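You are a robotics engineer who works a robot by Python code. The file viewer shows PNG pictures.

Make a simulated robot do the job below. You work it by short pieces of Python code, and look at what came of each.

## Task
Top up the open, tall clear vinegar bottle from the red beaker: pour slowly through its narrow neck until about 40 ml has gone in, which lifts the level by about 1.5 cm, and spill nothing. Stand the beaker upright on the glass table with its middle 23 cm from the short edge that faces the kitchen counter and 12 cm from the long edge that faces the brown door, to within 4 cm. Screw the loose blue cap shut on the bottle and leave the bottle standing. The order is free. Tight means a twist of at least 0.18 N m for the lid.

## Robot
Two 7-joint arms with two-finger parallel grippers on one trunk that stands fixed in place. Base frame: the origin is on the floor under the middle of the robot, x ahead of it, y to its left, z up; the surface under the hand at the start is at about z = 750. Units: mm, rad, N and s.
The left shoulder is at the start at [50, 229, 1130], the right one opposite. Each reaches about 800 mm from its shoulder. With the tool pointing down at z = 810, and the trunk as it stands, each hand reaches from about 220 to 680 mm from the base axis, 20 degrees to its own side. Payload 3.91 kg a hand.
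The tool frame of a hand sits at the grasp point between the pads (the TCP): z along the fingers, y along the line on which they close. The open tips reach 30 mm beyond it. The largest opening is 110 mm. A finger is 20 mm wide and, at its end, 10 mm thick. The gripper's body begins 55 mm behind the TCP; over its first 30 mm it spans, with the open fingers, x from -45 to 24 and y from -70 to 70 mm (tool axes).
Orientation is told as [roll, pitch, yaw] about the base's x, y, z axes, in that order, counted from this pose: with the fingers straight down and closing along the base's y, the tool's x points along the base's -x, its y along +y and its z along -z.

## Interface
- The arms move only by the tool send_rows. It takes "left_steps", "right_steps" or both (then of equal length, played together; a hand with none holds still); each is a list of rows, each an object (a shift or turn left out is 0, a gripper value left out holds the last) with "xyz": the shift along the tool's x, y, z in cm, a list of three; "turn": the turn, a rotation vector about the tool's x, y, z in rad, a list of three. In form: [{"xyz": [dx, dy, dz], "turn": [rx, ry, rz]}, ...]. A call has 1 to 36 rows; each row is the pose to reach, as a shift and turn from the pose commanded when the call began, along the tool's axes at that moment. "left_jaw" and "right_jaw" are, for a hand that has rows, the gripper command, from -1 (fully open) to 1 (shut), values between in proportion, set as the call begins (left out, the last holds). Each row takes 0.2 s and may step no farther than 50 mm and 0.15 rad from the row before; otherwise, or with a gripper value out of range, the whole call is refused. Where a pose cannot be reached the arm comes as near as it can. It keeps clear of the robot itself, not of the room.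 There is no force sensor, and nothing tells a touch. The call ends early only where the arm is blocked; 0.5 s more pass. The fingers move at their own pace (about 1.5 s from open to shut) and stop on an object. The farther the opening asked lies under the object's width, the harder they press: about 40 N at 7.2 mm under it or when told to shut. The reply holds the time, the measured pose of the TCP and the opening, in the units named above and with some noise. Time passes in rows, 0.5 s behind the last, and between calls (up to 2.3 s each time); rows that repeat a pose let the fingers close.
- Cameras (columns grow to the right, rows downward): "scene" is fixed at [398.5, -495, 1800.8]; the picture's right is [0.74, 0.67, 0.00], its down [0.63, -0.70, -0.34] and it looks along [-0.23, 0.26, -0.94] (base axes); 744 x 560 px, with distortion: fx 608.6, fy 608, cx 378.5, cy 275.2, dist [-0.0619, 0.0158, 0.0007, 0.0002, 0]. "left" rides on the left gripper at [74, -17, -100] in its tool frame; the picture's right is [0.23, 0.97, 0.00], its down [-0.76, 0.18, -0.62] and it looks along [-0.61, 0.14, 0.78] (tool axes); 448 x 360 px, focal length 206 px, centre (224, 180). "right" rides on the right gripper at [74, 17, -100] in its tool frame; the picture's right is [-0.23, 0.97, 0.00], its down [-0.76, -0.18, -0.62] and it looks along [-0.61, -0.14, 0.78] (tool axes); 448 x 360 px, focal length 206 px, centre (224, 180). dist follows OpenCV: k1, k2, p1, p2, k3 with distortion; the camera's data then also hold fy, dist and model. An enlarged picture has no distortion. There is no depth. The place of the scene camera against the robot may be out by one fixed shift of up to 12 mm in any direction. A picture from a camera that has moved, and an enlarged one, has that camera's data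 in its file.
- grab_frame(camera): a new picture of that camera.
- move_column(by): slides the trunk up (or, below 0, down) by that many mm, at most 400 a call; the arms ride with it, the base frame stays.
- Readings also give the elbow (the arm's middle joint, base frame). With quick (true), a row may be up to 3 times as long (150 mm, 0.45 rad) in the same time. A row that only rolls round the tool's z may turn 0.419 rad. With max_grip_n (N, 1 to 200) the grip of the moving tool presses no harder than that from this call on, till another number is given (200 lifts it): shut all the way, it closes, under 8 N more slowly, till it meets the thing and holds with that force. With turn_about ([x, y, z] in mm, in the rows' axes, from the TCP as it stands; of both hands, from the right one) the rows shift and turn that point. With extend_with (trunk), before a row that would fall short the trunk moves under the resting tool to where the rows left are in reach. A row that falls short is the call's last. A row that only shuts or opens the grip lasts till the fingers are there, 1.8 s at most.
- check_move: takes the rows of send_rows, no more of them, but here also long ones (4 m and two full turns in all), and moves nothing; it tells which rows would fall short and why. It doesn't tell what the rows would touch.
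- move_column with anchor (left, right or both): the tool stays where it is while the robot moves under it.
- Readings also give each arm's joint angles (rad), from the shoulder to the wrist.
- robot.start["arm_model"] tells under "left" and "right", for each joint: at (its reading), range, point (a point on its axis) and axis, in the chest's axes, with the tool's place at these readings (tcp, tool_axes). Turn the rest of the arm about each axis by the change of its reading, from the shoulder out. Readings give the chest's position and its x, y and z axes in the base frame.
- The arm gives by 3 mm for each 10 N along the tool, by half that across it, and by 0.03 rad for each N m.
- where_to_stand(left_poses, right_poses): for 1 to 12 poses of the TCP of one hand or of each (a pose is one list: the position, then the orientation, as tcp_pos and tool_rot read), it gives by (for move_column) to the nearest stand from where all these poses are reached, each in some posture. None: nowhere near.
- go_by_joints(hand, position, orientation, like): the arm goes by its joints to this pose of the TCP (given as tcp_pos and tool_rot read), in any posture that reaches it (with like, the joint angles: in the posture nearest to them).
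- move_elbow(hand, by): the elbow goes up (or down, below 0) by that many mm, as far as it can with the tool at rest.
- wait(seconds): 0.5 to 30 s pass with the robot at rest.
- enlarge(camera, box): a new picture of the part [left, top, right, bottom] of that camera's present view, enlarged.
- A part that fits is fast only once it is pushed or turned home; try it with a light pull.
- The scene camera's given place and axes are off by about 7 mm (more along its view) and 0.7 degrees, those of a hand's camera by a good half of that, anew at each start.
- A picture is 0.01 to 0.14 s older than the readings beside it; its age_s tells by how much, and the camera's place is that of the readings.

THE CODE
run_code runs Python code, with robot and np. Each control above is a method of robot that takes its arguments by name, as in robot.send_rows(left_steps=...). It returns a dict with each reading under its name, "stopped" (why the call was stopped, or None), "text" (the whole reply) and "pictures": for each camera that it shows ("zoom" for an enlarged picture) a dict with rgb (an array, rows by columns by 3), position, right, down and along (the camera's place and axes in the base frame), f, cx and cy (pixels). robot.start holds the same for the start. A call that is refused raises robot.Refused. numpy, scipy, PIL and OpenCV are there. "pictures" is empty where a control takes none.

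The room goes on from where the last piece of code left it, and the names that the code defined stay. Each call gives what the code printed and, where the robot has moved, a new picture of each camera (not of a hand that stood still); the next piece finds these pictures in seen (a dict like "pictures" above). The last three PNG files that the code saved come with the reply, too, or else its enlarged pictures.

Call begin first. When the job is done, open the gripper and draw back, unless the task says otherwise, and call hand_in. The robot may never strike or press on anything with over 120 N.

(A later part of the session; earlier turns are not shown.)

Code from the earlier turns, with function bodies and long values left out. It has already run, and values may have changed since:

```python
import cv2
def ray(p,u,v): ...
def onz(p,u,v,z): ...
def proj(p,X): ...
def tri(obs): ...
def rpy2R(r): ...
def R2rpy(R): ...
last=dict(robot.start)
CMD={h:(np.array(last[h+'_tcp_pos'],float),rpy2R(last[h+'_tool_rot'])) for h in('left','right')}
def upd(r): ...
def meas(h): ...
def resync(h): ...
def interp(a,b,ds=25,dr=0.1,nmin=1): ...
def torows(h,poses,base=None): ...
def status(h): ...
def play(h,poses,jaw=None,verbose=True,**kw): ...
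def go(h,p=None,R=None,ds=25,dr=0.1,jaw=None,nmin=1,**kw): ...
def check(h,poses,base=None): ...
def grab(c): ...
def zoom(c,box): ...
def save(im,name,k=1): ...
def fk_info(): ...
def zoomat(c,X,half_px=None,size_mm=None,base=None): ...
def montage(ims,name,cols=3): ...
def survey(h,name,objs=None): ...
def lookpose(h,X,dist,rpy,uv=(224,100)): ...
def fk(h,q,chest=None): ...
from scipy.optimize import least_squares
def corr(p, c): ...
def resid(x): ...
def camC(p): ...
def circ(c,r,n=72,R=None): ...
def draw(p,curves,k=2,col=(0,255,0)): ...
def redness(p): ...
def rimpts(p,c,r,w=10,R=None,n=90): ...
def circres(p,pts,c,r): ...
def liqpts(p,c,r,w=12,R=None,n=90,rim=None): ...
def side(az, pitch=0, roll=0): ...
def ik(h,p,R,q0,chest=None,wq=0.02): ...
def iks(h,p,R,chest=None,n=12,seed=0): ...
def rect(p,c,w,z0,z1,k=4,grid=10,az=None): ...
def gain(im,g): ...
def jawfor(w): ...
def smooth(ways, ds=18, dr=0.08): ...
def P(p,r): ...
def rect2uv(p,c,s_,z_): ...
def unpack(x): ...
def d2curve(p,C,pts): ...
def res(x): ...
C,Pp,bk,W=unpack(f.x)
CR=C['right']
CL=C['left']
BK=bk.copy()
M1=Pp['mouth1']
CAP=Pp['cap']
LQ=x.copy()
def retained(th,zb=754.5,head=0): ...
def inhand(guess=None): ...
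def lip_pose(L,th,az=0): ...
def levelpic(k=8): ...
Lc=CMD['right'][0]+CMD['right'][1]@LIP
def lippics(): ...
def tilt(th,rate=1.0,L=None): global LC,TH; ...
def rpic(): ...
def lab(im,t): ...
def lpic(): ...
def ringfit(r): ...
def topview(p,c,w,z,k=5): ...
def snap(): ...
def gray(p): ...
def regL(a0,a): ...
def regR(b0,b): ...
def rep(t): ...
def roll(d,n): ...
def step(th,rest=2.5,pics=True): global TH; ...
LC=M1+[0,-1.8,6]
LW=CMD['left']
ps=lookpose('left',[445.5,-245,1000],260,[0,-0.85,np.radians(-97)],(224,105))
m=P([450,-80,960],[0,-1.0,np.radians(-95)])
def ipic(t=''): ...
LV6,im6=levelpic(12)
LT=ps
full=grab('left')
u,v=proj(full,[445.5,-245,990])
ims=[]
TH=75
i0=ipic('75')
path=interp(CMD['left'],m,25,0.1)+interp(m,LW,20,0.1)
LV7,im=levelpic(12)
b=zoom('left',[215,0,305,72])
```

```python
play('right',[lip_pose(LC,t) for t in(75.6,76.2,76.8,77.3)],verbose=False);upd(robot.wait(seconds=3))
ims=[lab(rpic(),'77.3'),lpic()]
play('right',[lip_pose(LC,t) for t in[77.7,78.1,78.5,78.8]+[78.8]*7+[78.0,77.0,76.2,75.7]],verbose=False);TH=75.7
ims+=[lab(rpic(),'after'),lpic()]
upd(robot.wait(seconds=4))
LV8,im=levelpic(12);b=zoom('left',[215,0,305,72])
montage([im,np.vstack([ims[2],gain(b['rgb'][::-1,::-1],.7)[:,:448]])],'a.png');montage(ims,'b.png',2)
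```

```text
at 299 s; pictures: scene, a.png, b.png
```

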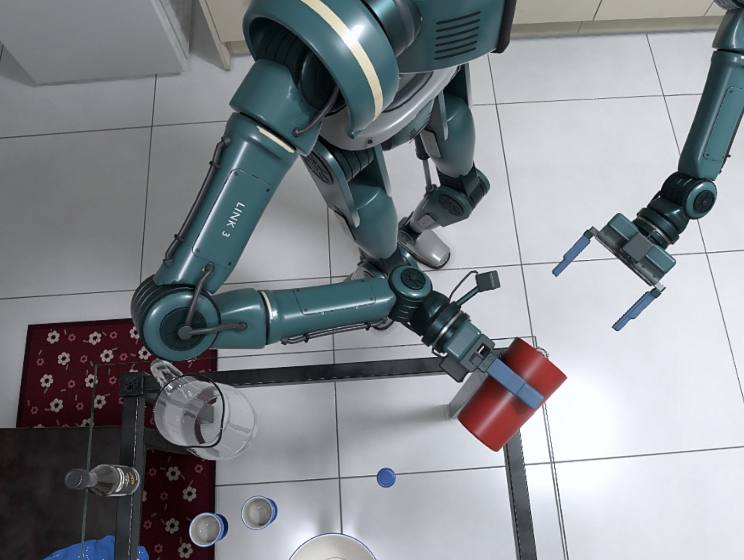

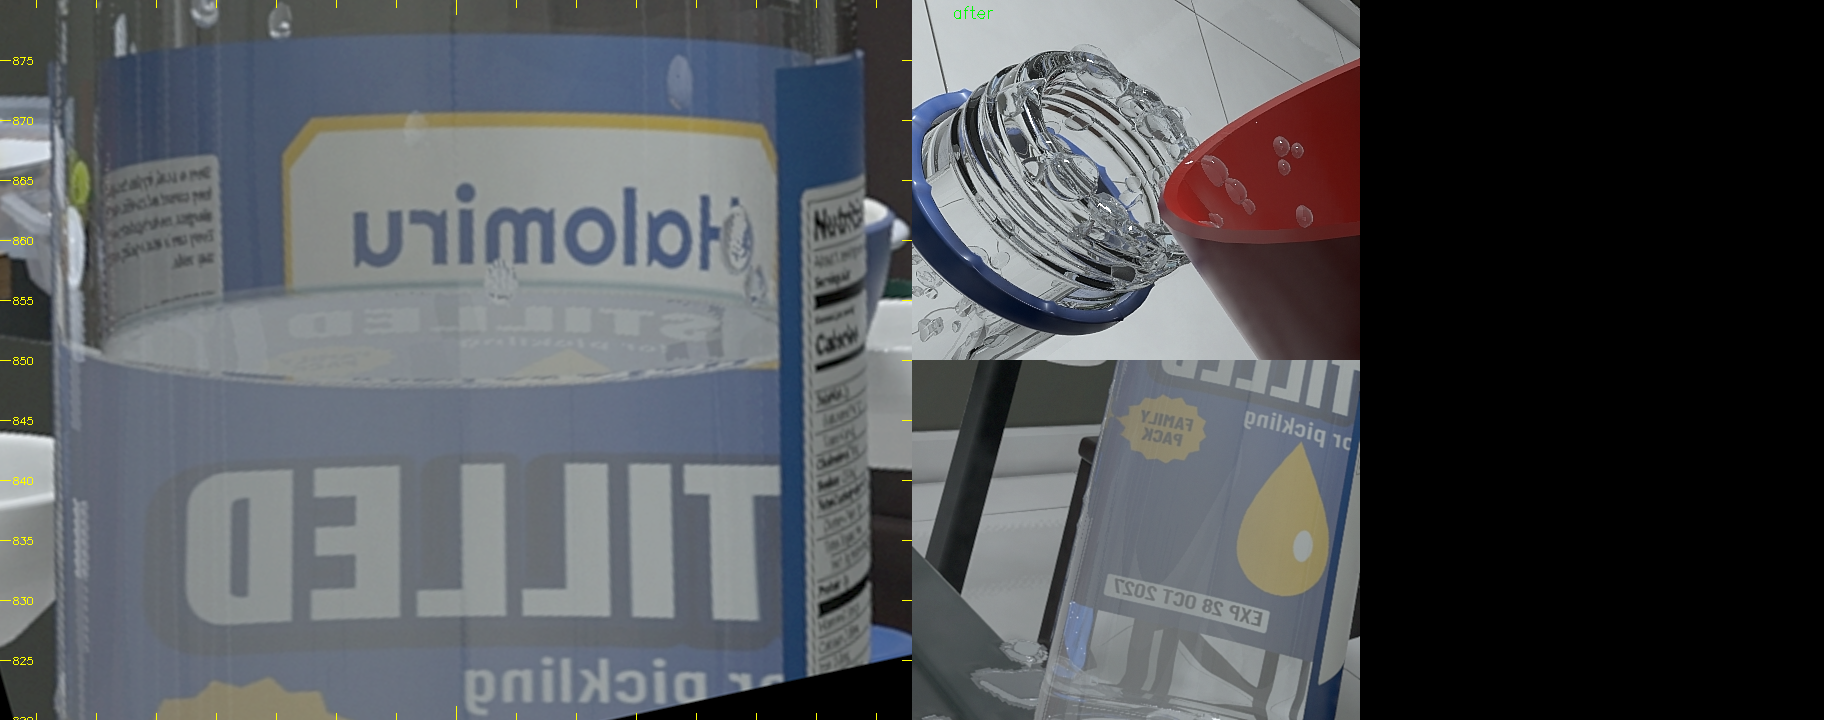

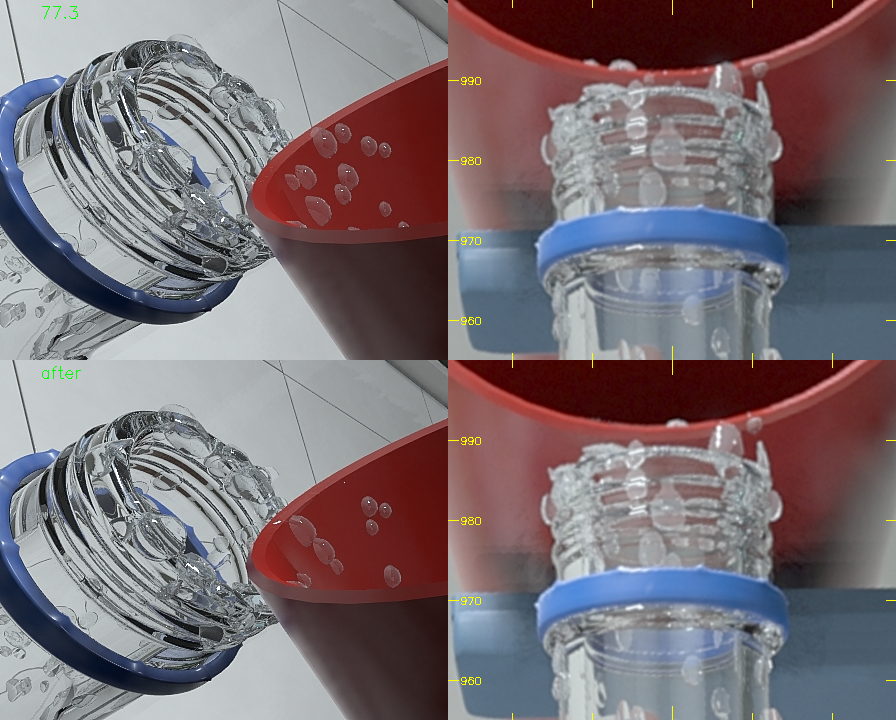

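```python
def pulse(top,hold=7):
    global TH
    pre=top-1.5
    play('right',[lip_pose(LC,t) for t in np.linspace(TH,pre,5)[1:]],verbose=False);upd(robot.wait(seconds=3))
    ims=[lab(rpic(),'pre'),lpic()]
    play('right',[lip_pose(LC,t) for t in[pre+.4,pre+.8,pre+1.2,top]+[top]*hold+[top-.8,top-1.8,top-2.6,top-3.1]],verbose=False);TH=top-3.1
    ims+=[lab(rpic(),'after'),lpic()]
    upd(robot.wait(seconds=4))
    a,im=levelpic(12);b=zoom('left',[215,0,305,72])
    montage([im,np.vstack([ims[2],gain(b['rgb'][::-1,::-1],.7)[:,:448]])],'a.png');montage(ims,'b.png',2);return a
LV9=pulse(79.4)
```

```text
at 311 s; pictures: scene, a.png, b.png
```

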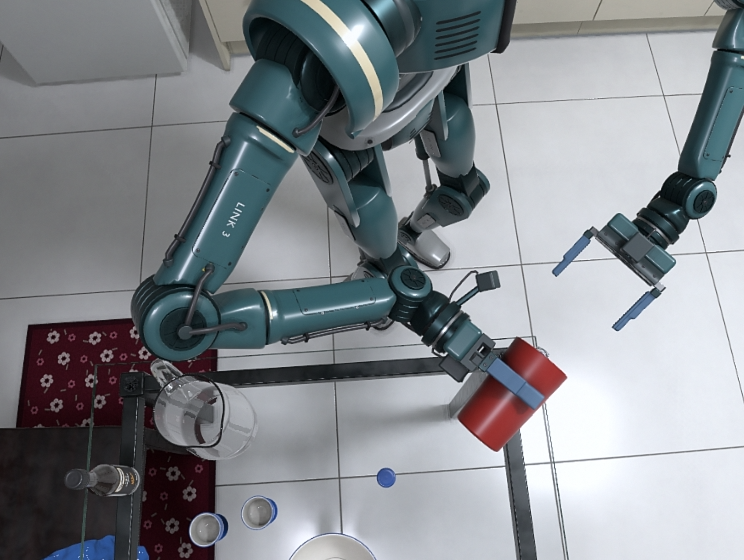

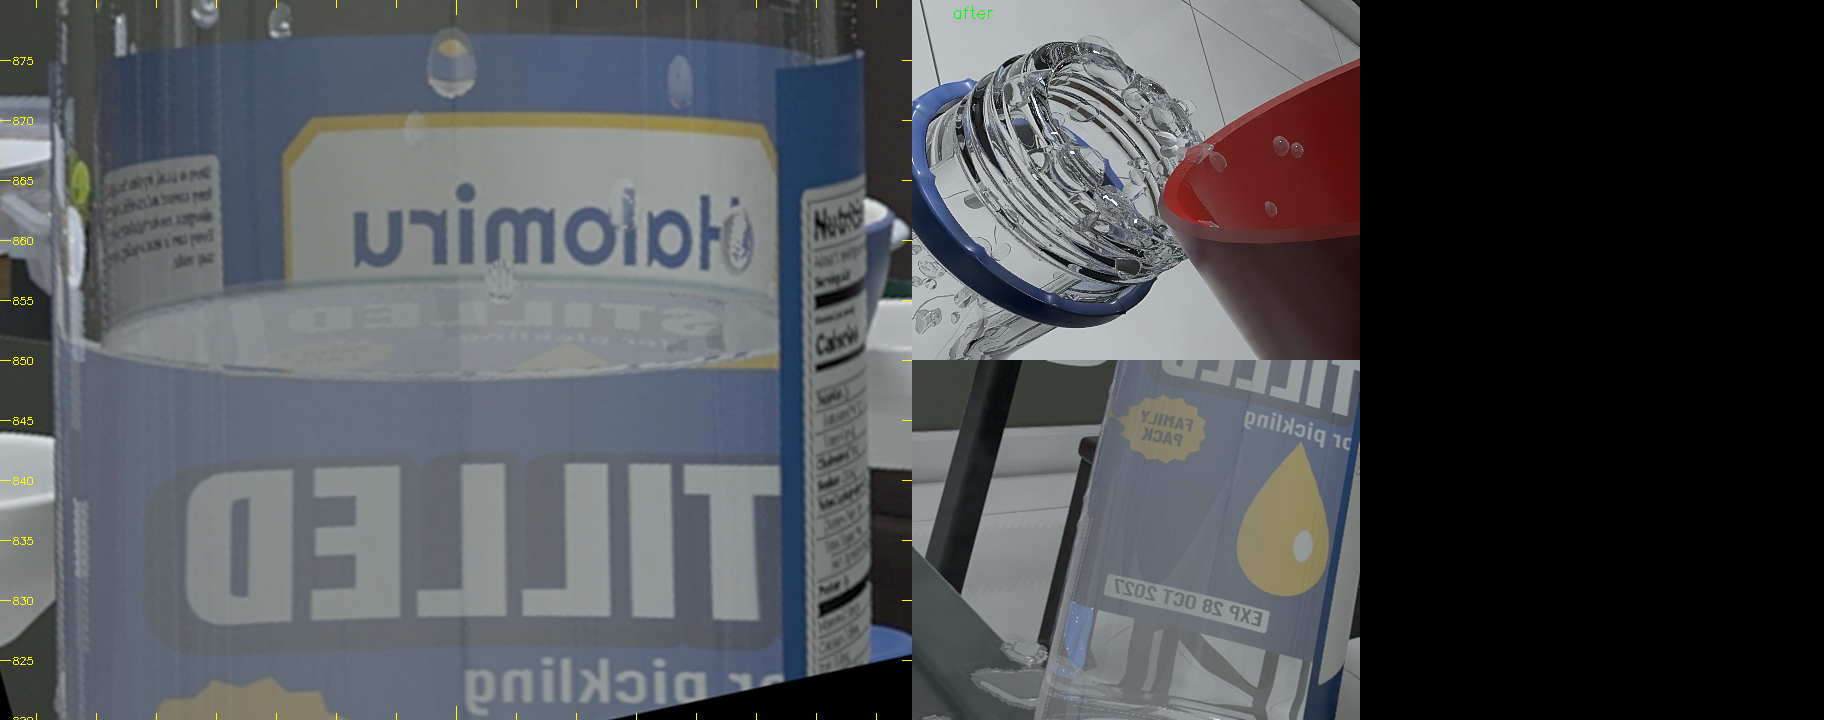

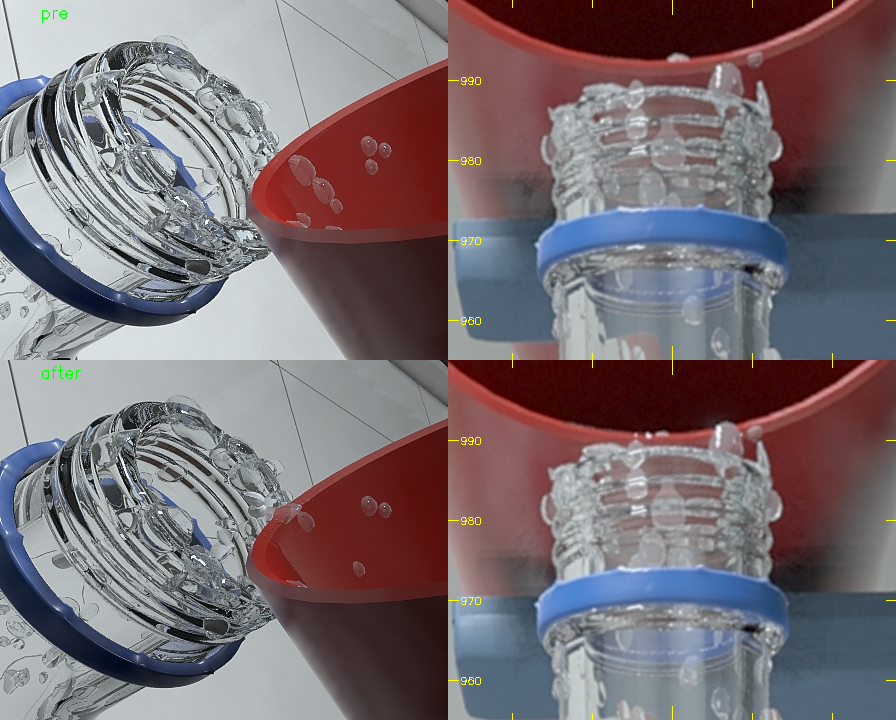

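```python
LV10=pulse(79.9)
```

```text
at 324 s; pictures: scene, a.png, b.png
```

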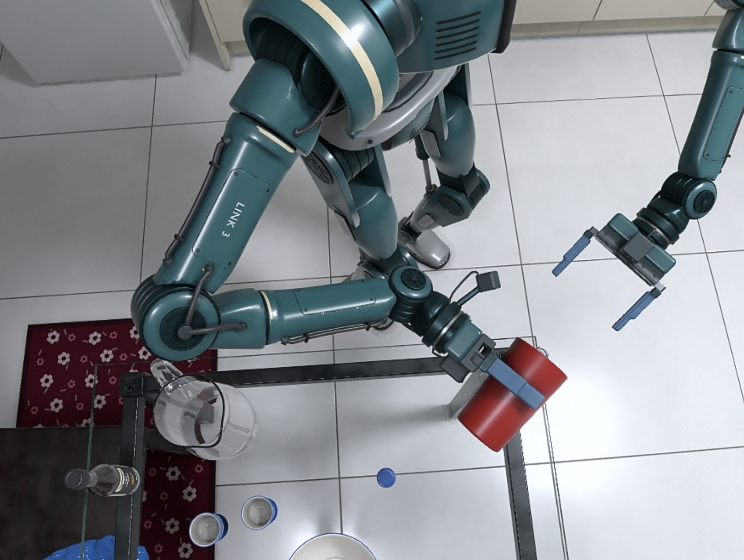

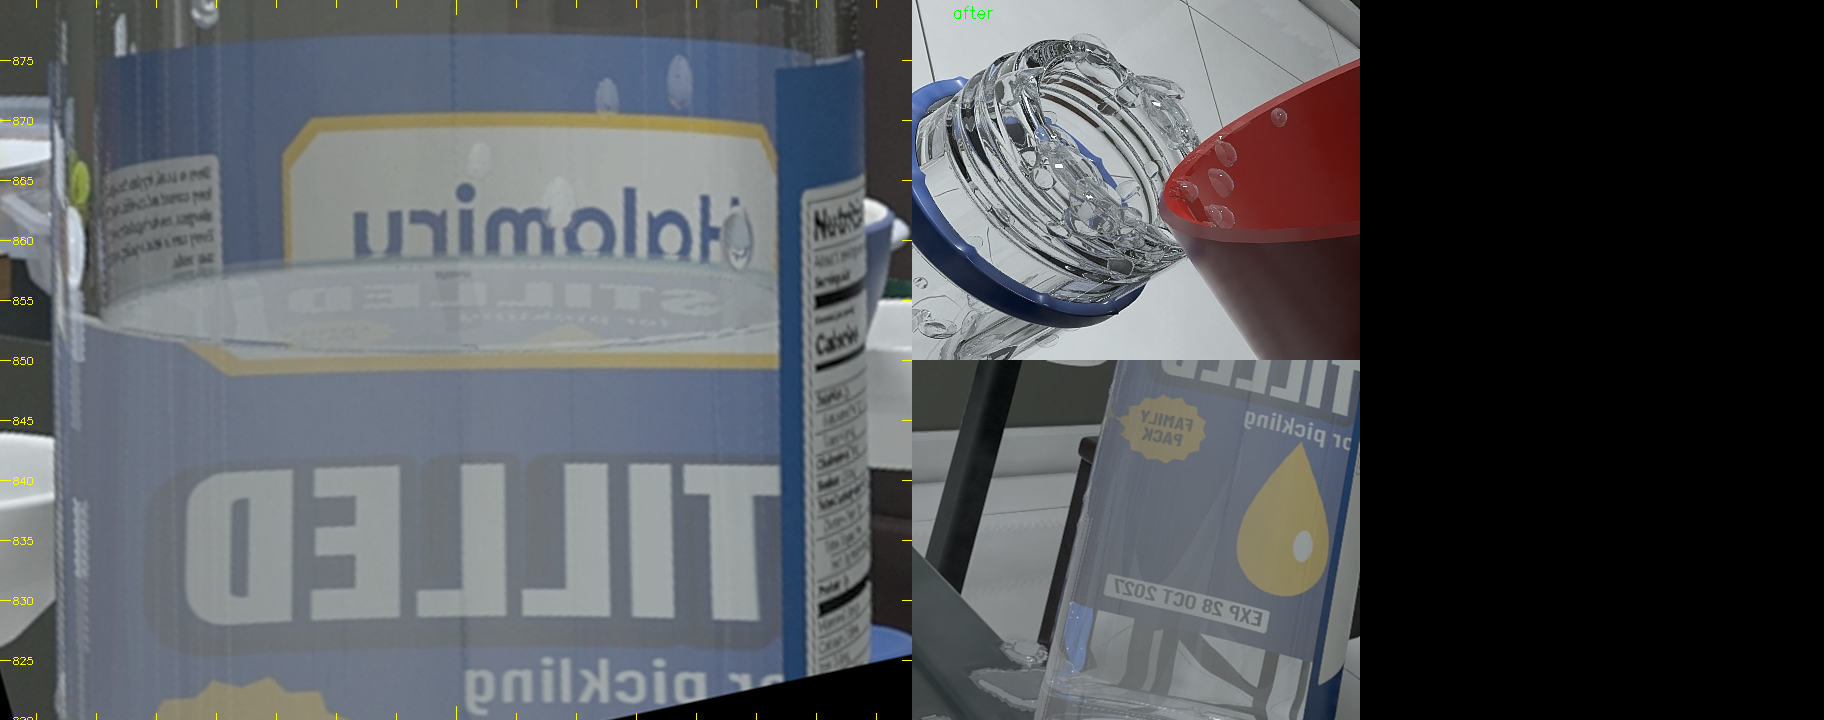

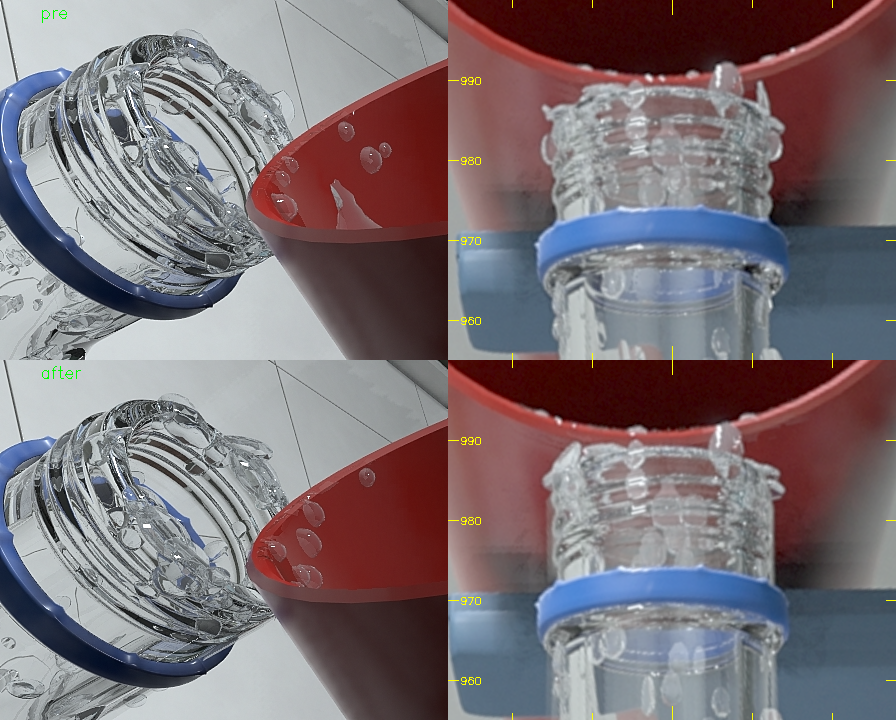

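```python
def lipway(La,ta,Lb,tb,n):
    t=(1-np.cos(np.pi*np.arange(1,n+1)/n))/2
    return [lip_pose(La+(Lb-La)*u,ta+(tb-ta)*u) for u in t]
La=M1+[0,-3,14]
play('right',lipway(LC,TH,La,62,12));upd(robot.wait(seconds=1.5))
i1=rpic()
Lb=M1+[0,-24,20]
play('right',lipway(La,62,Lb,52,8)+lipway(Lb,52,Lc,0,22));upd(robot.wait(seconds=1))
IH,im=inhand(np.array([51,0,0,0,0.]))
montage([i1,cv2.resize(im,(448,360))],'a.png')
TGT=Pp['corner'][:2]+230*np.array([.7071,-.7071])+120*np.array([-.7071,-.7071]);print(TGT)
ways=[CMD['right'],P([490,-380,930],side(-5)),P([*TGT,850],side(-10)),P([*TGT,829],side(-10))]
path=smooth(ways,ds=15);print(check('right',path))
q=np.array(last['right_joint angles'])
for p,R in path[::4]+[path[-1]]:
    q,e=ik('right',p,R,q);print(p,q,fk('right',q)[2][3],fk('right',q)[2][5])
```

```text
right t 326.4 pos [ 445.3 -304.  1010.5] rpy [ 1.571  0.491 -1.569] open 76.4 err [-0.209 -0.433  0.195] rerr [ 0.002 -0.     0.002] q [0.403, 1.267, -1.227, 2.154, 2.129, 1.059, 1.004] elb [100.6, -520.8, 1153.1]
right t 334.0 pos [ 446.  -351.   966.4] rpy [-2.03   1.571  1.11 ] open 76.4 err [ 0.5 -1.   1.4] rerr [-0.     0.    -0.002] q [0.305, 1.281, -1.197, 1.974, 1.96, 1.009, 2.318] elb [88.9, -519.0, 1149.6]
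inhand [47.955 -1.058  2.535] [-2.453  0.98 ] 45 2.729077444466413
[ 508.629 -382.526]
every row is in reach
[ 446.752 -350.844  964.015] [ 0.305  1.275 -1.199  1.966  1.957  1.01   2.321] [  90.418 -520.374 1147.892] [ 256.752 -350.387  963.996]
[ 473.789 -369.071  942.75 ] [ 0.338  1.193 -1.186  1.82   1.968  0.98   2.346] [ 101.7   -510.532 1127.17 ] [ 284.081 -358.546  942.73 ]
[ 495.822 -380.789  905.   ] [ 0.358  1.066 -1.19   1.628  1.943  0.975  2.389] [ 116.254 -491.574 1095.816] [ 307.066 -359.084  904.98 ]
[ 506.934 -382.296  857.278] [ 0.365  0.917 -1.209  1.412  1.89   0.998  2.455] [ 130.252 -464.012 1061.524] [ 319.563 -350.799  857.257]
[ 508.629 -382.526  829.   ] [ 0.369  0.84  -1.23   1.276  1.835  1.007  2.529] [ 136.996 -447.448 1045.194] [ 321.514 -349.543  828.979]
[ 508.629 -382.526  829.   ] [ 0.369  0.84  -1.23   1.276  1.835  1.007  2.529] [ 136.996 -447.448 1045.194] [ 321.514 -349.543  828.979]
at 335 s; pictures: scene, right, a.png
```

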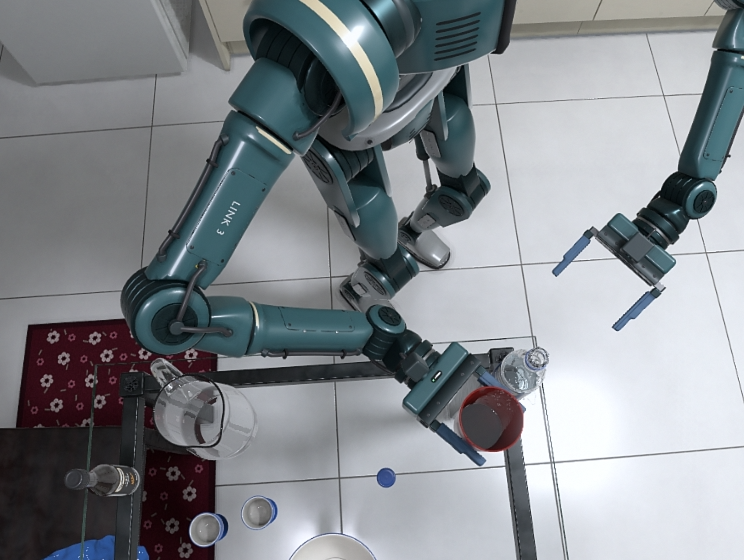

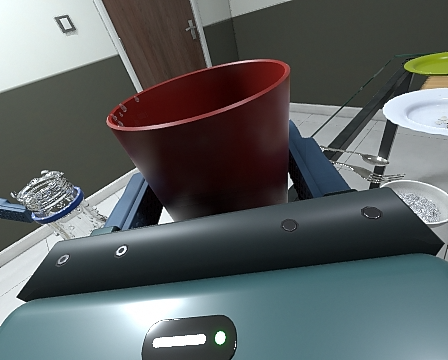

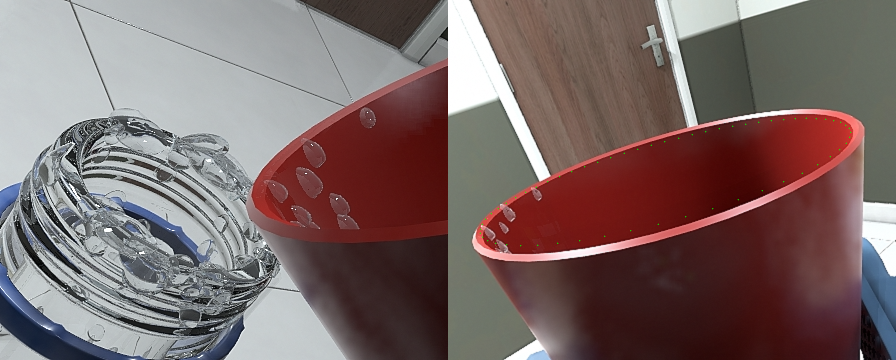

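```python
play('right',smooth([CMD['right'],P([490,-380,930],side(-5)),P([*TGT,850],side(-10)),P([*TGT,838],side(-10))],ds=15))
go('right',[*TGT,829.2],ds=2)
i1=grab('right')
play('right',[CMD['right']]*6,jaw=-1)
i2=grab('right')
zt=CMD['right'][1][:,2]
play('right',smooth([CMD['right'],P(CMD['right'][0]-zt*95+[0,0,10],side(-10))],ds=15))
i3=grab('right');montage([i1,i2,i3],'a.png')
```

```text
right t 338.5 pos [ 509.9 -381.9  837.3] rpy [-1.161  1.565  1.801] open 76.4 err [ 1.271  0.626 -0.7  ] rerr [ 0.006  0.001 -0.005] q [0.356, 0.855, -1.197, 1.312, 1.847, 0.991, 2.503] elb [136.6, -451.0, 1047.3]
right t 339.8 pos [ 508.6 -382.4  831.4] rpy [-2.968  1.568 -0.005] open 76.4 err [-0.029  0.126  2.2  ] rerr [-0.    -0.003 -0.004] q [0.356, 0.834, -1.201, 1.278, 1.826, 0.997, 2.52] elb [132.0, -447.1, 1041.5]
right t 341.5 pos [ 509.1 -381.1  827.6] rpy [-3.     1.568 -0.04 ] open 110.1 err [ 0.471  1.426 -1.6  ] rerr [-0.    -0.003 -0.007] q [0.354, 0.829, -1.203, 1.267, 1.82, 0.998, 2.527] elb [133.7, -446.4, 1041.3]
right t 344.1 pos [ 414.  -365.5  838.7] rpy [-2.983  1.567 -0.018] open 110.1 err [-1.073  0.529 -0.5  ] rerr [-0.    -0.004 -0.002] q [0.185, 0.974, -1.257, 1.567, 1.834, 1.218, 2.445] elb [92.9, -472.8, 1066.0]
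at 344 s; pictures: scene, right, a.png
```

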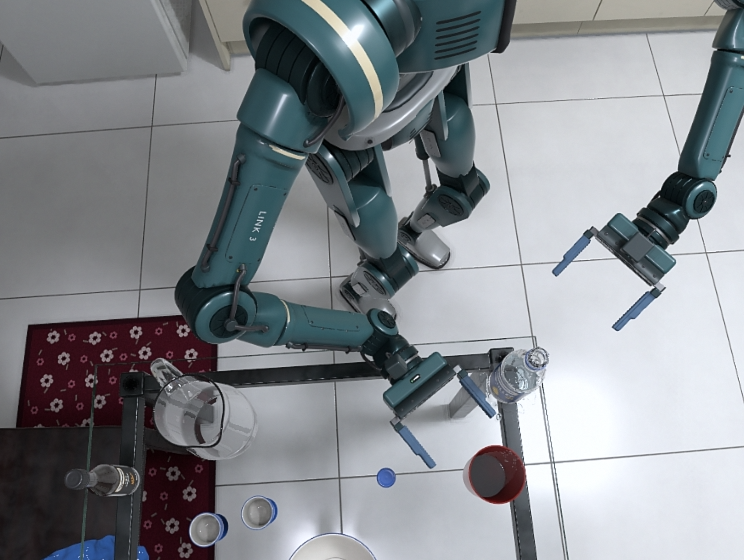

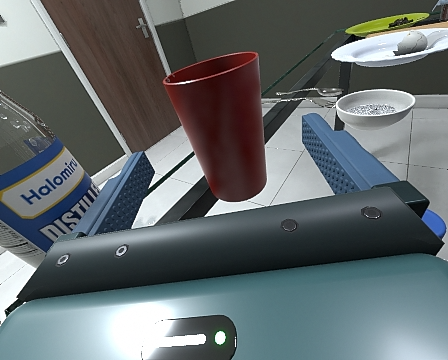

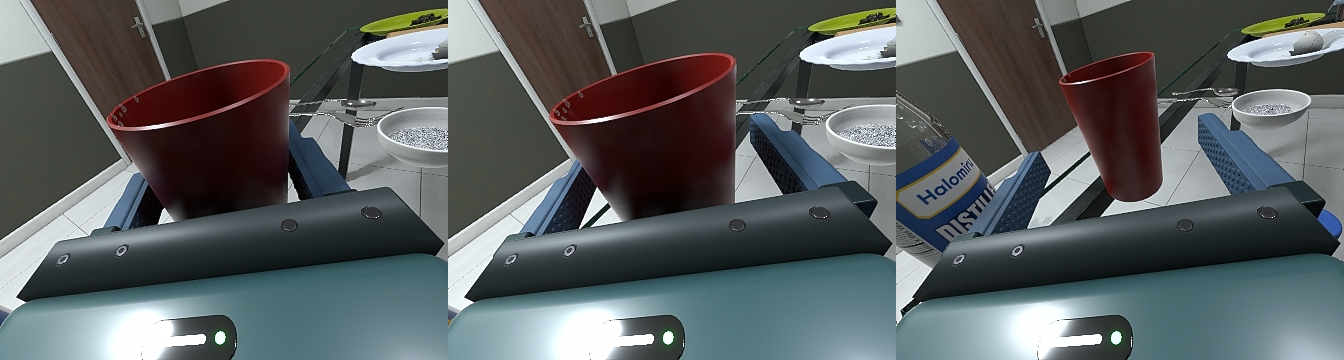

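```python
path=smooth([CMD['right'],P([390,-390,920],side(-10)),P([400,-430,1060],side(-5)),P([410,-450,1140],side(0))],ds=25)
t=check('right',path);print(t);assert 'every row' in t
play('right',path)
tp=P([410,-450,1150],[0,0,-1.2])
q,e=ik('right',*tp,np.array([1.5, 1.326, -1.246, 1.656, -1.51, 1.9, -1.595]));print(q,e)
r=upd(robot.go_by_joints(hand='right',position=[float(x) for x in tp[0]],orientation=[0,0,-1.2],like=[float(x) for x in q]));print(r['stopped'],last['chest position'])
CMD['right']=tp;status('right')
```

```text
every row is in reach
right t 348.3 pos [ 411.3 -450.6 1140.7] rpy [-0.181  1.565  2.963] open 110.1 err [ 1.3 -0.6  0.7] rerr [0.001 0.006 0.002] q [0.318, 1.993, -1.066, 2.248, 2.032, 0.881, 2.756] elb [24.1, -519.2, 1357.0]
[ 1.52   1.36  -1.226  1.702 -1.542  1.865 -1.597] 1.1199098177964697e-06
None [-0.0, -0.1, 1261.4]
right t 353.9 pos [ 409.8 -450.5 1150.9] rpy [-0.002  0.    -1.202] open 110.1 err [-0.2 -0.5  0.9] rerr [-0.001  0.002 -0.002] q [1.309, 1.351, -1.011, 1.712, -1.587, 1.88, -1.597] elb [132.9, -527.5, 1248.9]
at 354 s; pictures: scene, right
```

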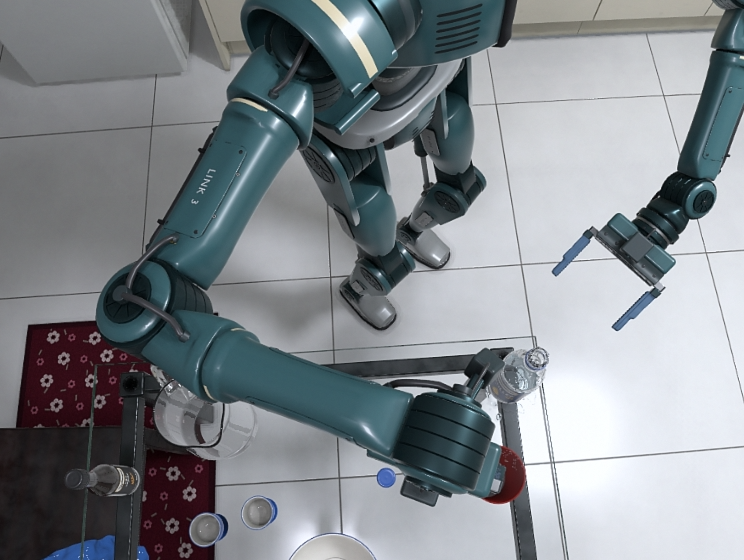

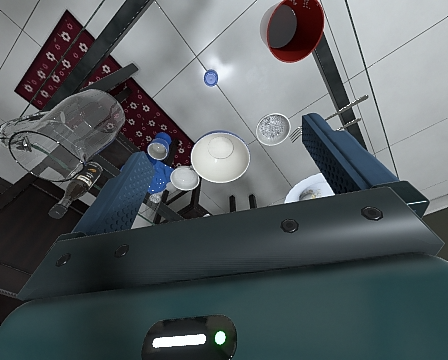

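```python
r=upd(robot.move_column(by=-70,anchor='both'));print(r['stopped'],last['chest position']);status('right');status('left')
BV=[]
for p,yaw in(([480,-400,1060],-0.6),([470,-400,1060],-2.2)):
    go('right',p,[0,0,yaw],dr=0.14);upd(robot.wait(seconds=0.5))
    BV.append(corr(zoomat('right',[*TGT,850],size_mm=150),CR))
x=np.r_[TGT,BK[2],BK[3]]
for it in range(2):
    PP=[rimpts(p,x[:3],x[3],w=12) for p in BV]
    f=least_squares(lambda y:np.concatenate([circres(p,q,np.r_[y,BK[2]],BK[3]) for p,q in zip(BV,PP) if len(q)]),x[:2],loss='soft_l1',f_scale=0.5);x[:2]=f.x;print(x,np.std(f.fun),[len(q) for q in PP])
BK2=x.copy()
montage([draw(p,[circ(BK2[:3],BK2[3]),circ([*BK2[:2],770.5],33.1)],2) for p in BV],'a.png')
```

```text
None [0.5, -0.7, 1190.7]
right t 355.9 pos [ 410.7 -449.9 1151.3] rpy [-0.002  0.    -1.202] open 110.1 err [0.7 0.1 1.3] rerr [-0.001  0.002 -0.002] q [1.716, 1.302, -1.267, 1.627, -1.501, 2.012, -1.593] elb [150.0, -522.7, 1210.0]
left t 355.9 pos [452.9 -71.5 922.5] rpy [-0.011 -1.201 -1.652] open 110.0 err [-0.848 -1.801  0.066] rerr [-0.001  0.004 -0.004] q [1.553, 0.323, -2.222, 1.464, -2.681, -0.543, -2.238] elb [348.7, 312.9, 1174.6]
right t 357.3 pos [ 483.3 -401.7 1060.4] rpy [-0.003  0.    -0.603] open 110.1 err [ 3.3 -1.7  0.4] rerr [-0.002  0.002 -0.003] q [1.536, 1.114, -1.337, 1.522, -1.599, 1.773, -2.136] elb [204.0, -499.0, 1189.3]
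right t 360.5 pos [ 469.9 -400.1 1059.9] rpy [ 0.003  0.    -2.201] open 110.1 err [-0.1 -0.1 -0.1] rerr [-0.002 -0.002 -0.001] q [1.499, 1.147, -1.299, 1.583, -1.6, 1.775, -0.513] elb [193.6, -506.3, 1187.2]
[ 508.764 -381.772  880.902   39.731] 0.5601448428115863 [90, 90]
[ 508.766 -381.786  880.902   39.731] 0.5528651939161597 [90, 90]
at 361 s; pictures: scene, right, a.png
```

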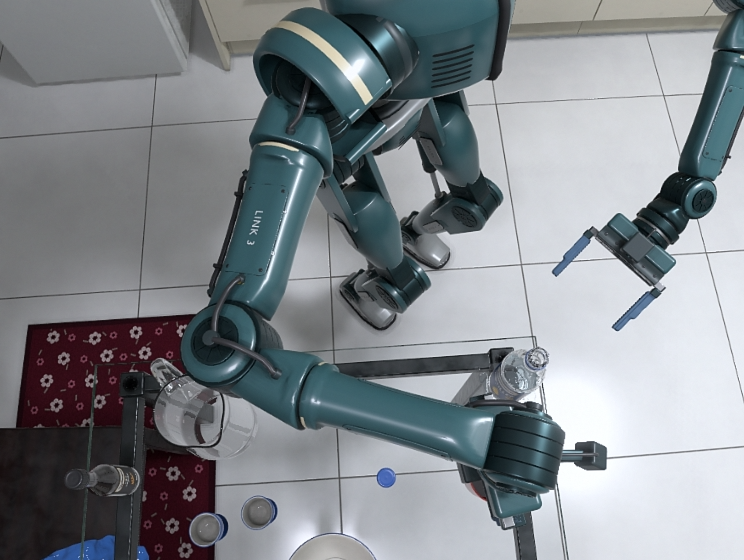

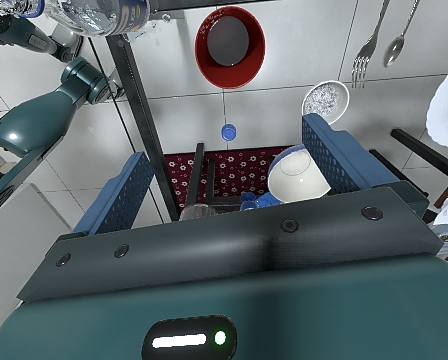

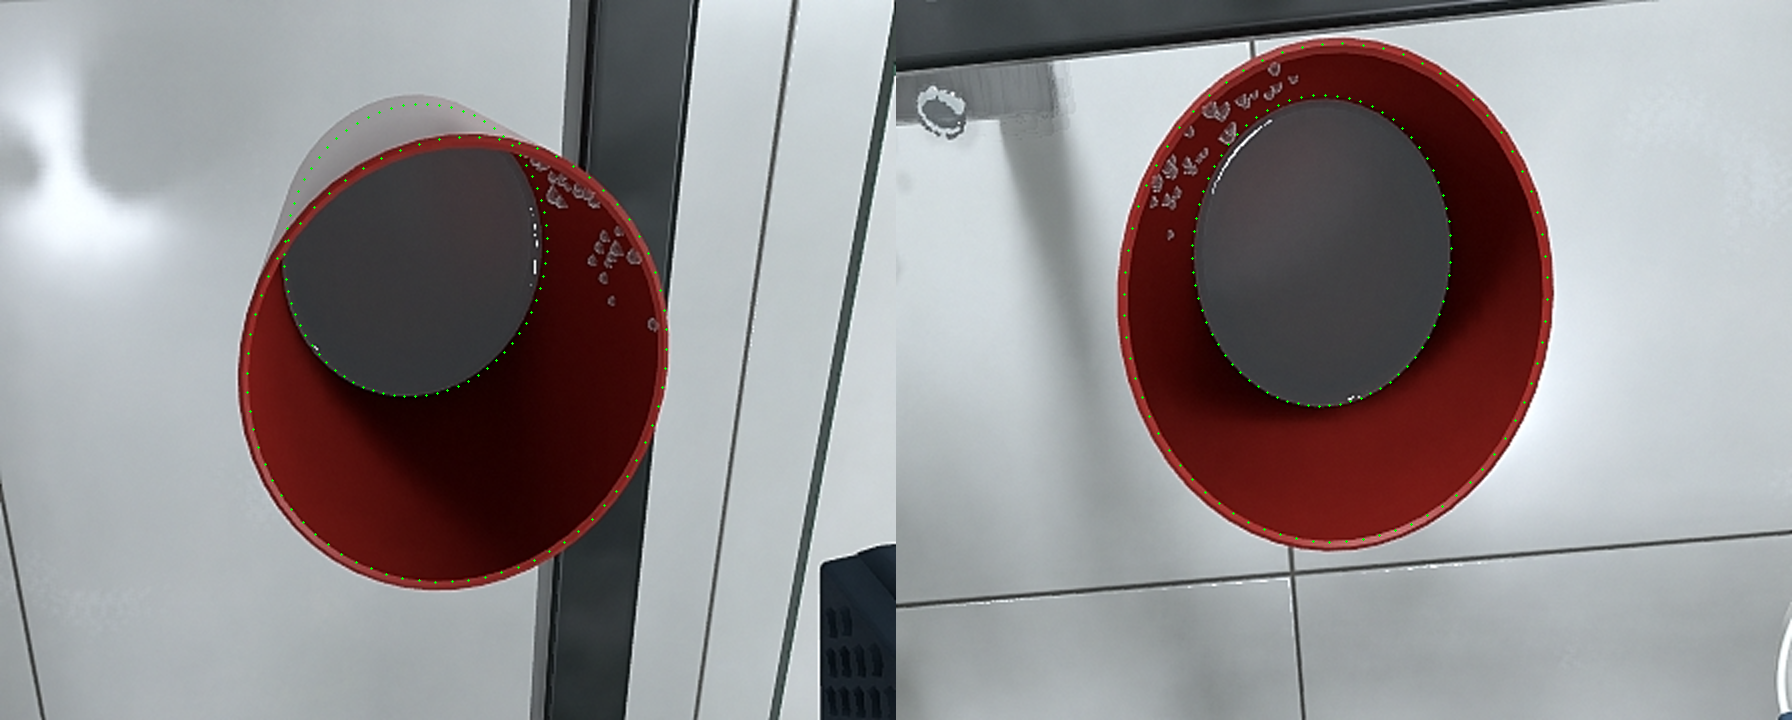

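```python
def rr(z): return LQ[1]+(z-LQ[0])*0.051
for p,q0 in zip(BV,PP):
    f=least_squares(lambda y:circres(p,q0,np.r_[y,BK[2]],BK[3]),BK2[:2],loss='soft_l1');c=f.x
    q=liqpts(p,np.r_[c,770],33.1,w=7,rim=np.r_[c,BK[2:]])
    f=least_squares(lambda y:circres(p,q,np.r_[c,y[0]],rr(y[0])),[770.]);print('liquid z',f.x,len(q),np.std(f.fun),'ml',(LQ[0]-f.x[0])*np.pi*33.3**2/1000)
def capfit(p,x0,free=(0,1),rad=None):
    I=p['rgb'].astype(float);m=((I[...,2]-I[...,0])>35)&((I[...,2]-I[...,1])>22)
    n,l,st,ce=cv2.connectedComponentsWithStats(m.astype(np.uint8));u,v=proj(p,x0[:3]);i=l[int(v),int(u)]
    cs=max(cv2.findContours((l==i).astype(np.uint8),cv2.RETR_EXTERNAL,cv2.CHAIN_APPROX_NONE)[0],key=len)[:,0].astype(float)[::4]
    return cs
def capres(p,cs,x):
    uv=np.vstack([proj(p,circ(x[:3],x[3])),proj(p,circ(x[:3]-[0,0,x[4]],x[3]))]).astype(np.float32);H=cv2.convexHull(uv)
    return np.array([cv2.pointPolygonTest(H,(float(a),float(b)),True) for a,b in cs])-0.5
CV=[]
go('right',[*CAP[:2],1000],[0,0,-2.2],jaw=jawfor(60))
for yaw in(-2.2,-0.8):
    go('right',[*CAP[:2],840],[0,0,yaw],dr=0.14,ds=20);upd(robot.wait(seconds=0.5))
    CV.append(corr(zoomat('right',CAP-[0,0,8],size_mm=50),CR))
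cs=[capfit(p,CAP) for p in CV]
x0=np.r_[CAP,15,17]
f=least_squares(lambda x:np.concatenate([capres(p,c,x) for p,c in zip(CV,cs)]),x0,diff_step=1e-4,loss='soft_l1');print(f.x,np.std(f.fun));CP=f.x
montage([draw(p,[circ(CP[:3],CP[3]),circ(CP[:3]-[0,0,CP[4]],CP[3])],2) for p in CV],'a.png')
```

```text
liquid z [769.795] 49 0.7404694120311556 ml 45.35409940560782
liquid z [772.06] 89 0.5503174316230114 ml 37.46243395185272
right t 362.7 pos [ 387.2 -489.8  997.6] rpy [-0.002  0.002 -2.198] open 74.9 err [-2.075 -1.367 -2.4  ] rerr [0.003 0.    0.002] q [1.332, 1.504, -1.337, 1.731, -1.587, 1.569, -0.719] elb [89.5, -537.6, 1190.5]
right t 364.9 pos [ 388.2 -485.3  839.3] rpy [-0.002  0.002 -2.198] open 59.9 err [-1.075  3.133 -0.7  ] rerr [0.003 0.    0.002] q [1.047, 1.379, -1.485, 1.592, -1.684, 1.145, -0.71] elb [115.9, -529.2, 1157.0]
right t 368.0 pos [ 390.4 -488.9  839.3] rpy [ 0.002  0.001 -0.796] open 59.9 err [ 1.125 -0.467 -0.7  ] rerr [ 0.002 -0.001  0.004] q [1.072, 1.374, -1.517, 1.576, -1.676, 1.134, -2.124] elb [120.5, -528.0, 1157.9]
[ 389.518 -487.011  772.897   14.715   17.681] 5.2683678982849385
at 368 s; pictures: scene, right, a.png
```

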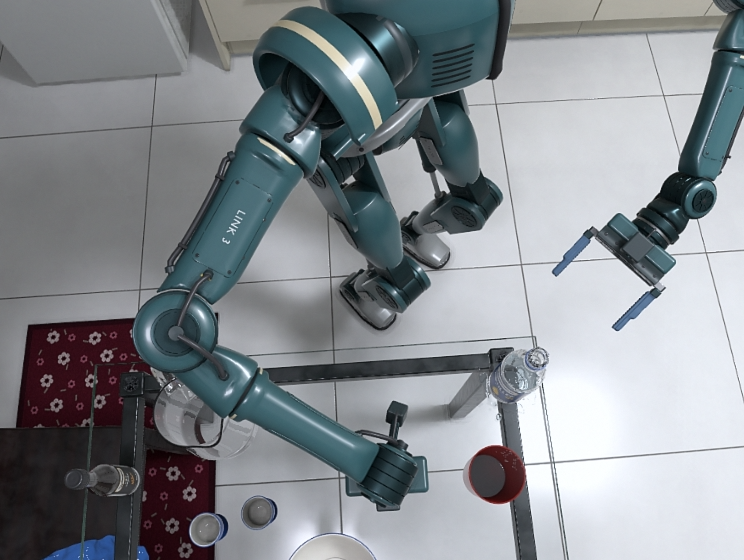

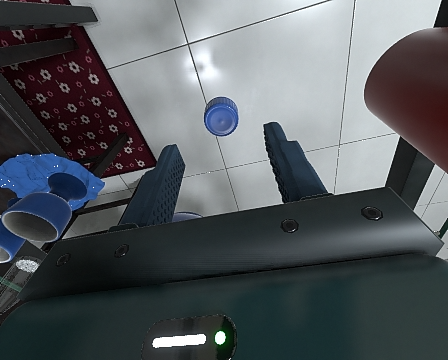

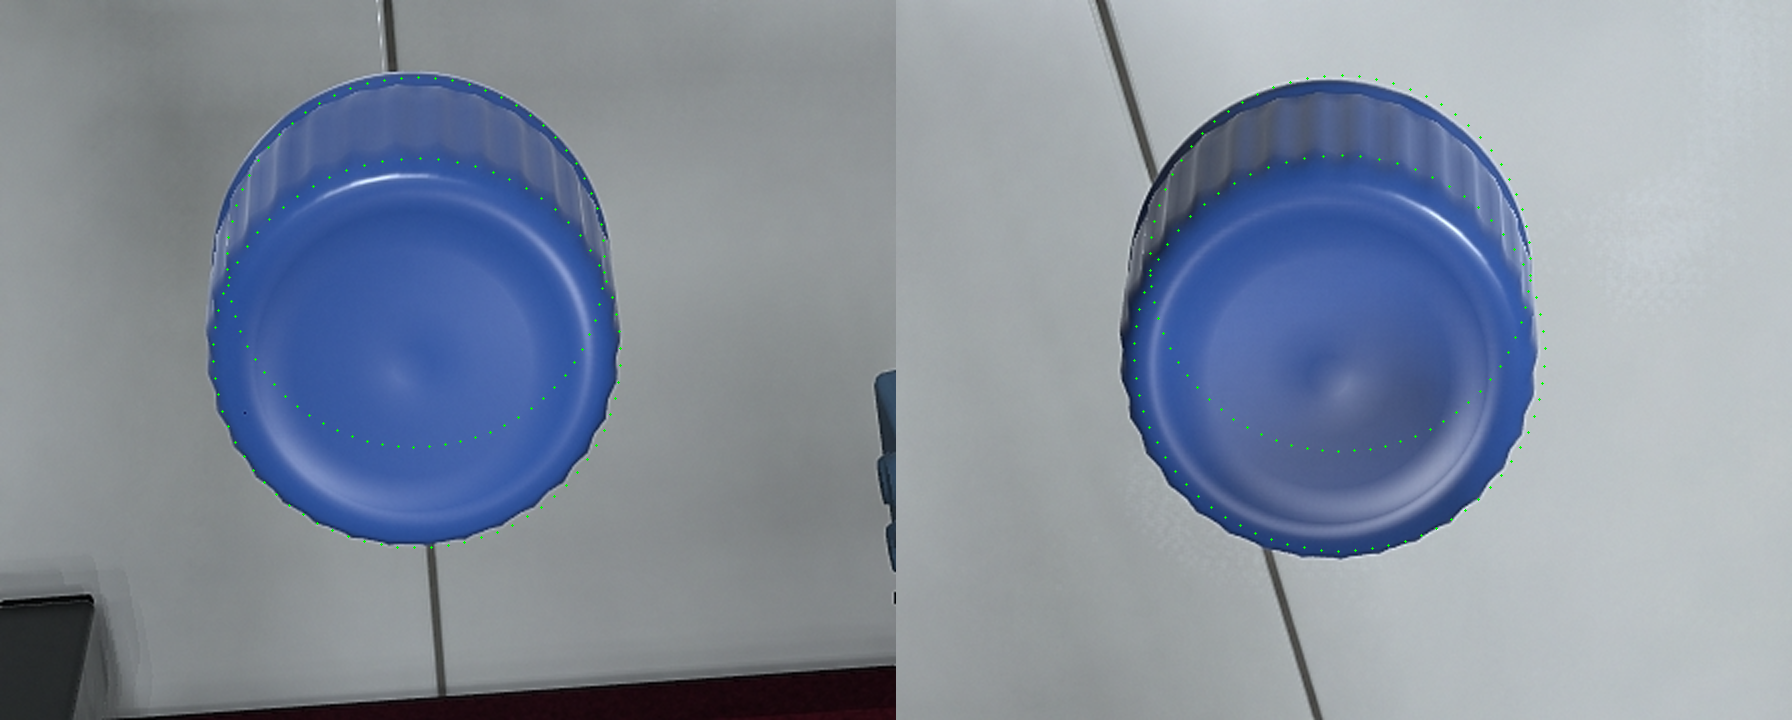

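```python
go('right',[389.2,-488.2,795],ds=15);go('right',[389.2,-488.2,785],ds=4)
def cpic(): return zoom('right',[170,95,270,175])
c0=cpic()
play('right',[CMD['right']]*7,jaw=1.0,max_grip_n=25)
c1=cpic()
go('right',[389.2,-488.2,830],ds=10)
c2=cpic();montage([c0,c1,c2],'a.png')
```

```text
right t 369.6 pos [ 389. -487.  793.] rpy [ 0.001 -0.001 -0.8  ] open 59.9 err [-0.2  1.2 -2. ] rerr [-0.    -0.001  0.   ] q [0.993, 1.302, -1.546, 1.485, -1.689, 1.028, -2.129] elb [133.0, -524.4, 1140.2]
right t 370.5 pos [ 388.8 -487.4  784.7] rpy [ 0.001 -0.001 -0.799] open 59.9 err [-0.4  0.8 -0.3] rerr [-0.    -0.001  0.001] q [0.977, 1.29, -1.552, 1.466, -1.688, 1.005, -2.135] elb [136.7, -523.1, 1137.8]
right t 373.3 pos [ 388.8 -487.4  784.7] rpy [ 0.001 -0.001 -0.799] open 30.5 err [-0.4  0.8 -0.3] rerr [-0.    -0.001  0.001] q [0.977, 1.288, -1.552, 1.466, -1.688, 1.005, -2.135] elb [136.7, -523.1, 1137.8]
right t 374.7 pos [ 389.6 -487.4  829.4] rpy [ 0.001 -0.001 -0.799] open 30.5 err [ 0.4  0.8 -0.6] rerr [-0.    -0.001  0.001] q [1.038, 1.36, -1.504, 1.56, -1.682, 1.115, -2.121] elb [126.7, -529.2, 1152.6]
at 375 s; pictures: scene, right, a.png
```

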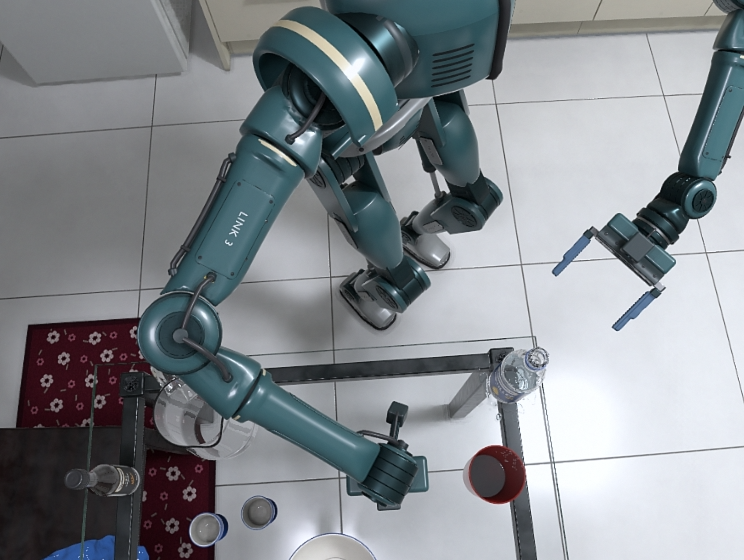

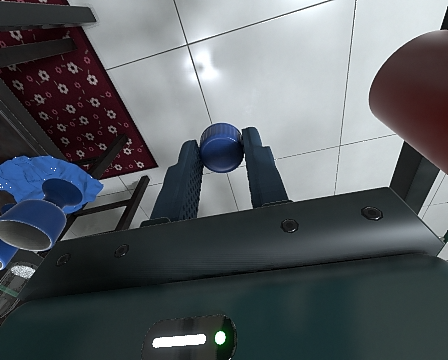

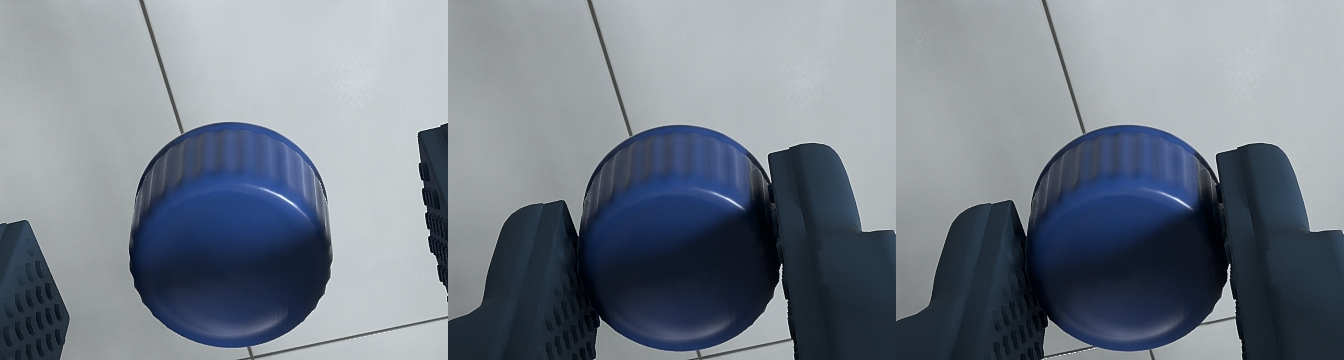

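```python
LN=lookpose('left',M1,290,[0,-1.15,np.radians(-95)],(224,130));print(LN[0])
resync('left')
path=interp(CMD['left'],LN,20,0.1);t=check('left',path);print(t);assert 'every row' in t
play('left',path)
path=smooth([CMD['right'],P([395,-470,1000],[0,0,-0.8]),P([420,-350,1050],[0,0,-1.0]),P([*M1[:2],1045],[0,0,-1.57])],ds=25)
t=check('right',path);print(t);assert 'every row' in t
play('right',path)
def npic(k=9,z0=955,z1=1035):
    a=corr(zoomat('left',M1+[0,0,10],size_mm=90),CL);return gain(rect(a,M1,32,z0,z1,k),.7)
go('right',[*M1[:2],1028],ds=6);upd(robot.wait(seconds=0.5))
ims=[npic()];cs=[cpic()]
go('right',R=[0,0,0.0],dr=0.15);upd(robot.wait(seconds=0.5))
ims.append(npic());cs.append(cpic())
montage(ims+[np.vstack([c['rgb'] for c in cs])],'a.png')
```

```text
[ 448.669  -69.422 1009.753]
every row is in reach
left t 376.1 pos [ 447.7  -69.1 1011.6] rpy [ 0.003 -1.152 -1.661] open 110.0 err [-0.969  0.322  1.847] rerr [-0.002 -0.001 -0.   ] q [1.829, 0.34, -2.281, 1.642, -2.62, -0.497, -2.114] elb [340.8, 318.1, 1259.0]
every row is in reach
right t 381.9 pos [ 446.8 -236.7 1045.6] rpy [ 0.003  0.    -1.568] open 30.5 err [ 1.291 -0.271  0.6  ] rerr [ 0.    -0.003  0.002] q [1.431, 0.909, -1.274, 1.861, -1.602, 1.772, -0.637] elb [254.0, -464.1, 1174.5]
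right t 382.8 pos [ 446.5 -236.7 1028.9] rpy [ 0.002  0.001 -1.567] open 30.5 err [ 0.991 -0.271  0.9  ] rerr [ 0.001 -0.002  0.003] q [1.4, 0.911, -1.29, 1.864, -1.632, 1.738, -0.641] elb [254.0, -461.4, 1168.6]
right t 385.8 pos [ 445.3 -236.2 1027.1] rpy [0.    0.    0.003] open 30.5 err [-0.209  0.229 -0.9  ] rerr [0.    0.    0.003] q [1.454, 0.916, -1.351, 1.862, -1.602, 1.712, -2.208] elb [252.8, -462.4, 1176.8]
at 386 s; pictures: scene, right, left, a.png
```

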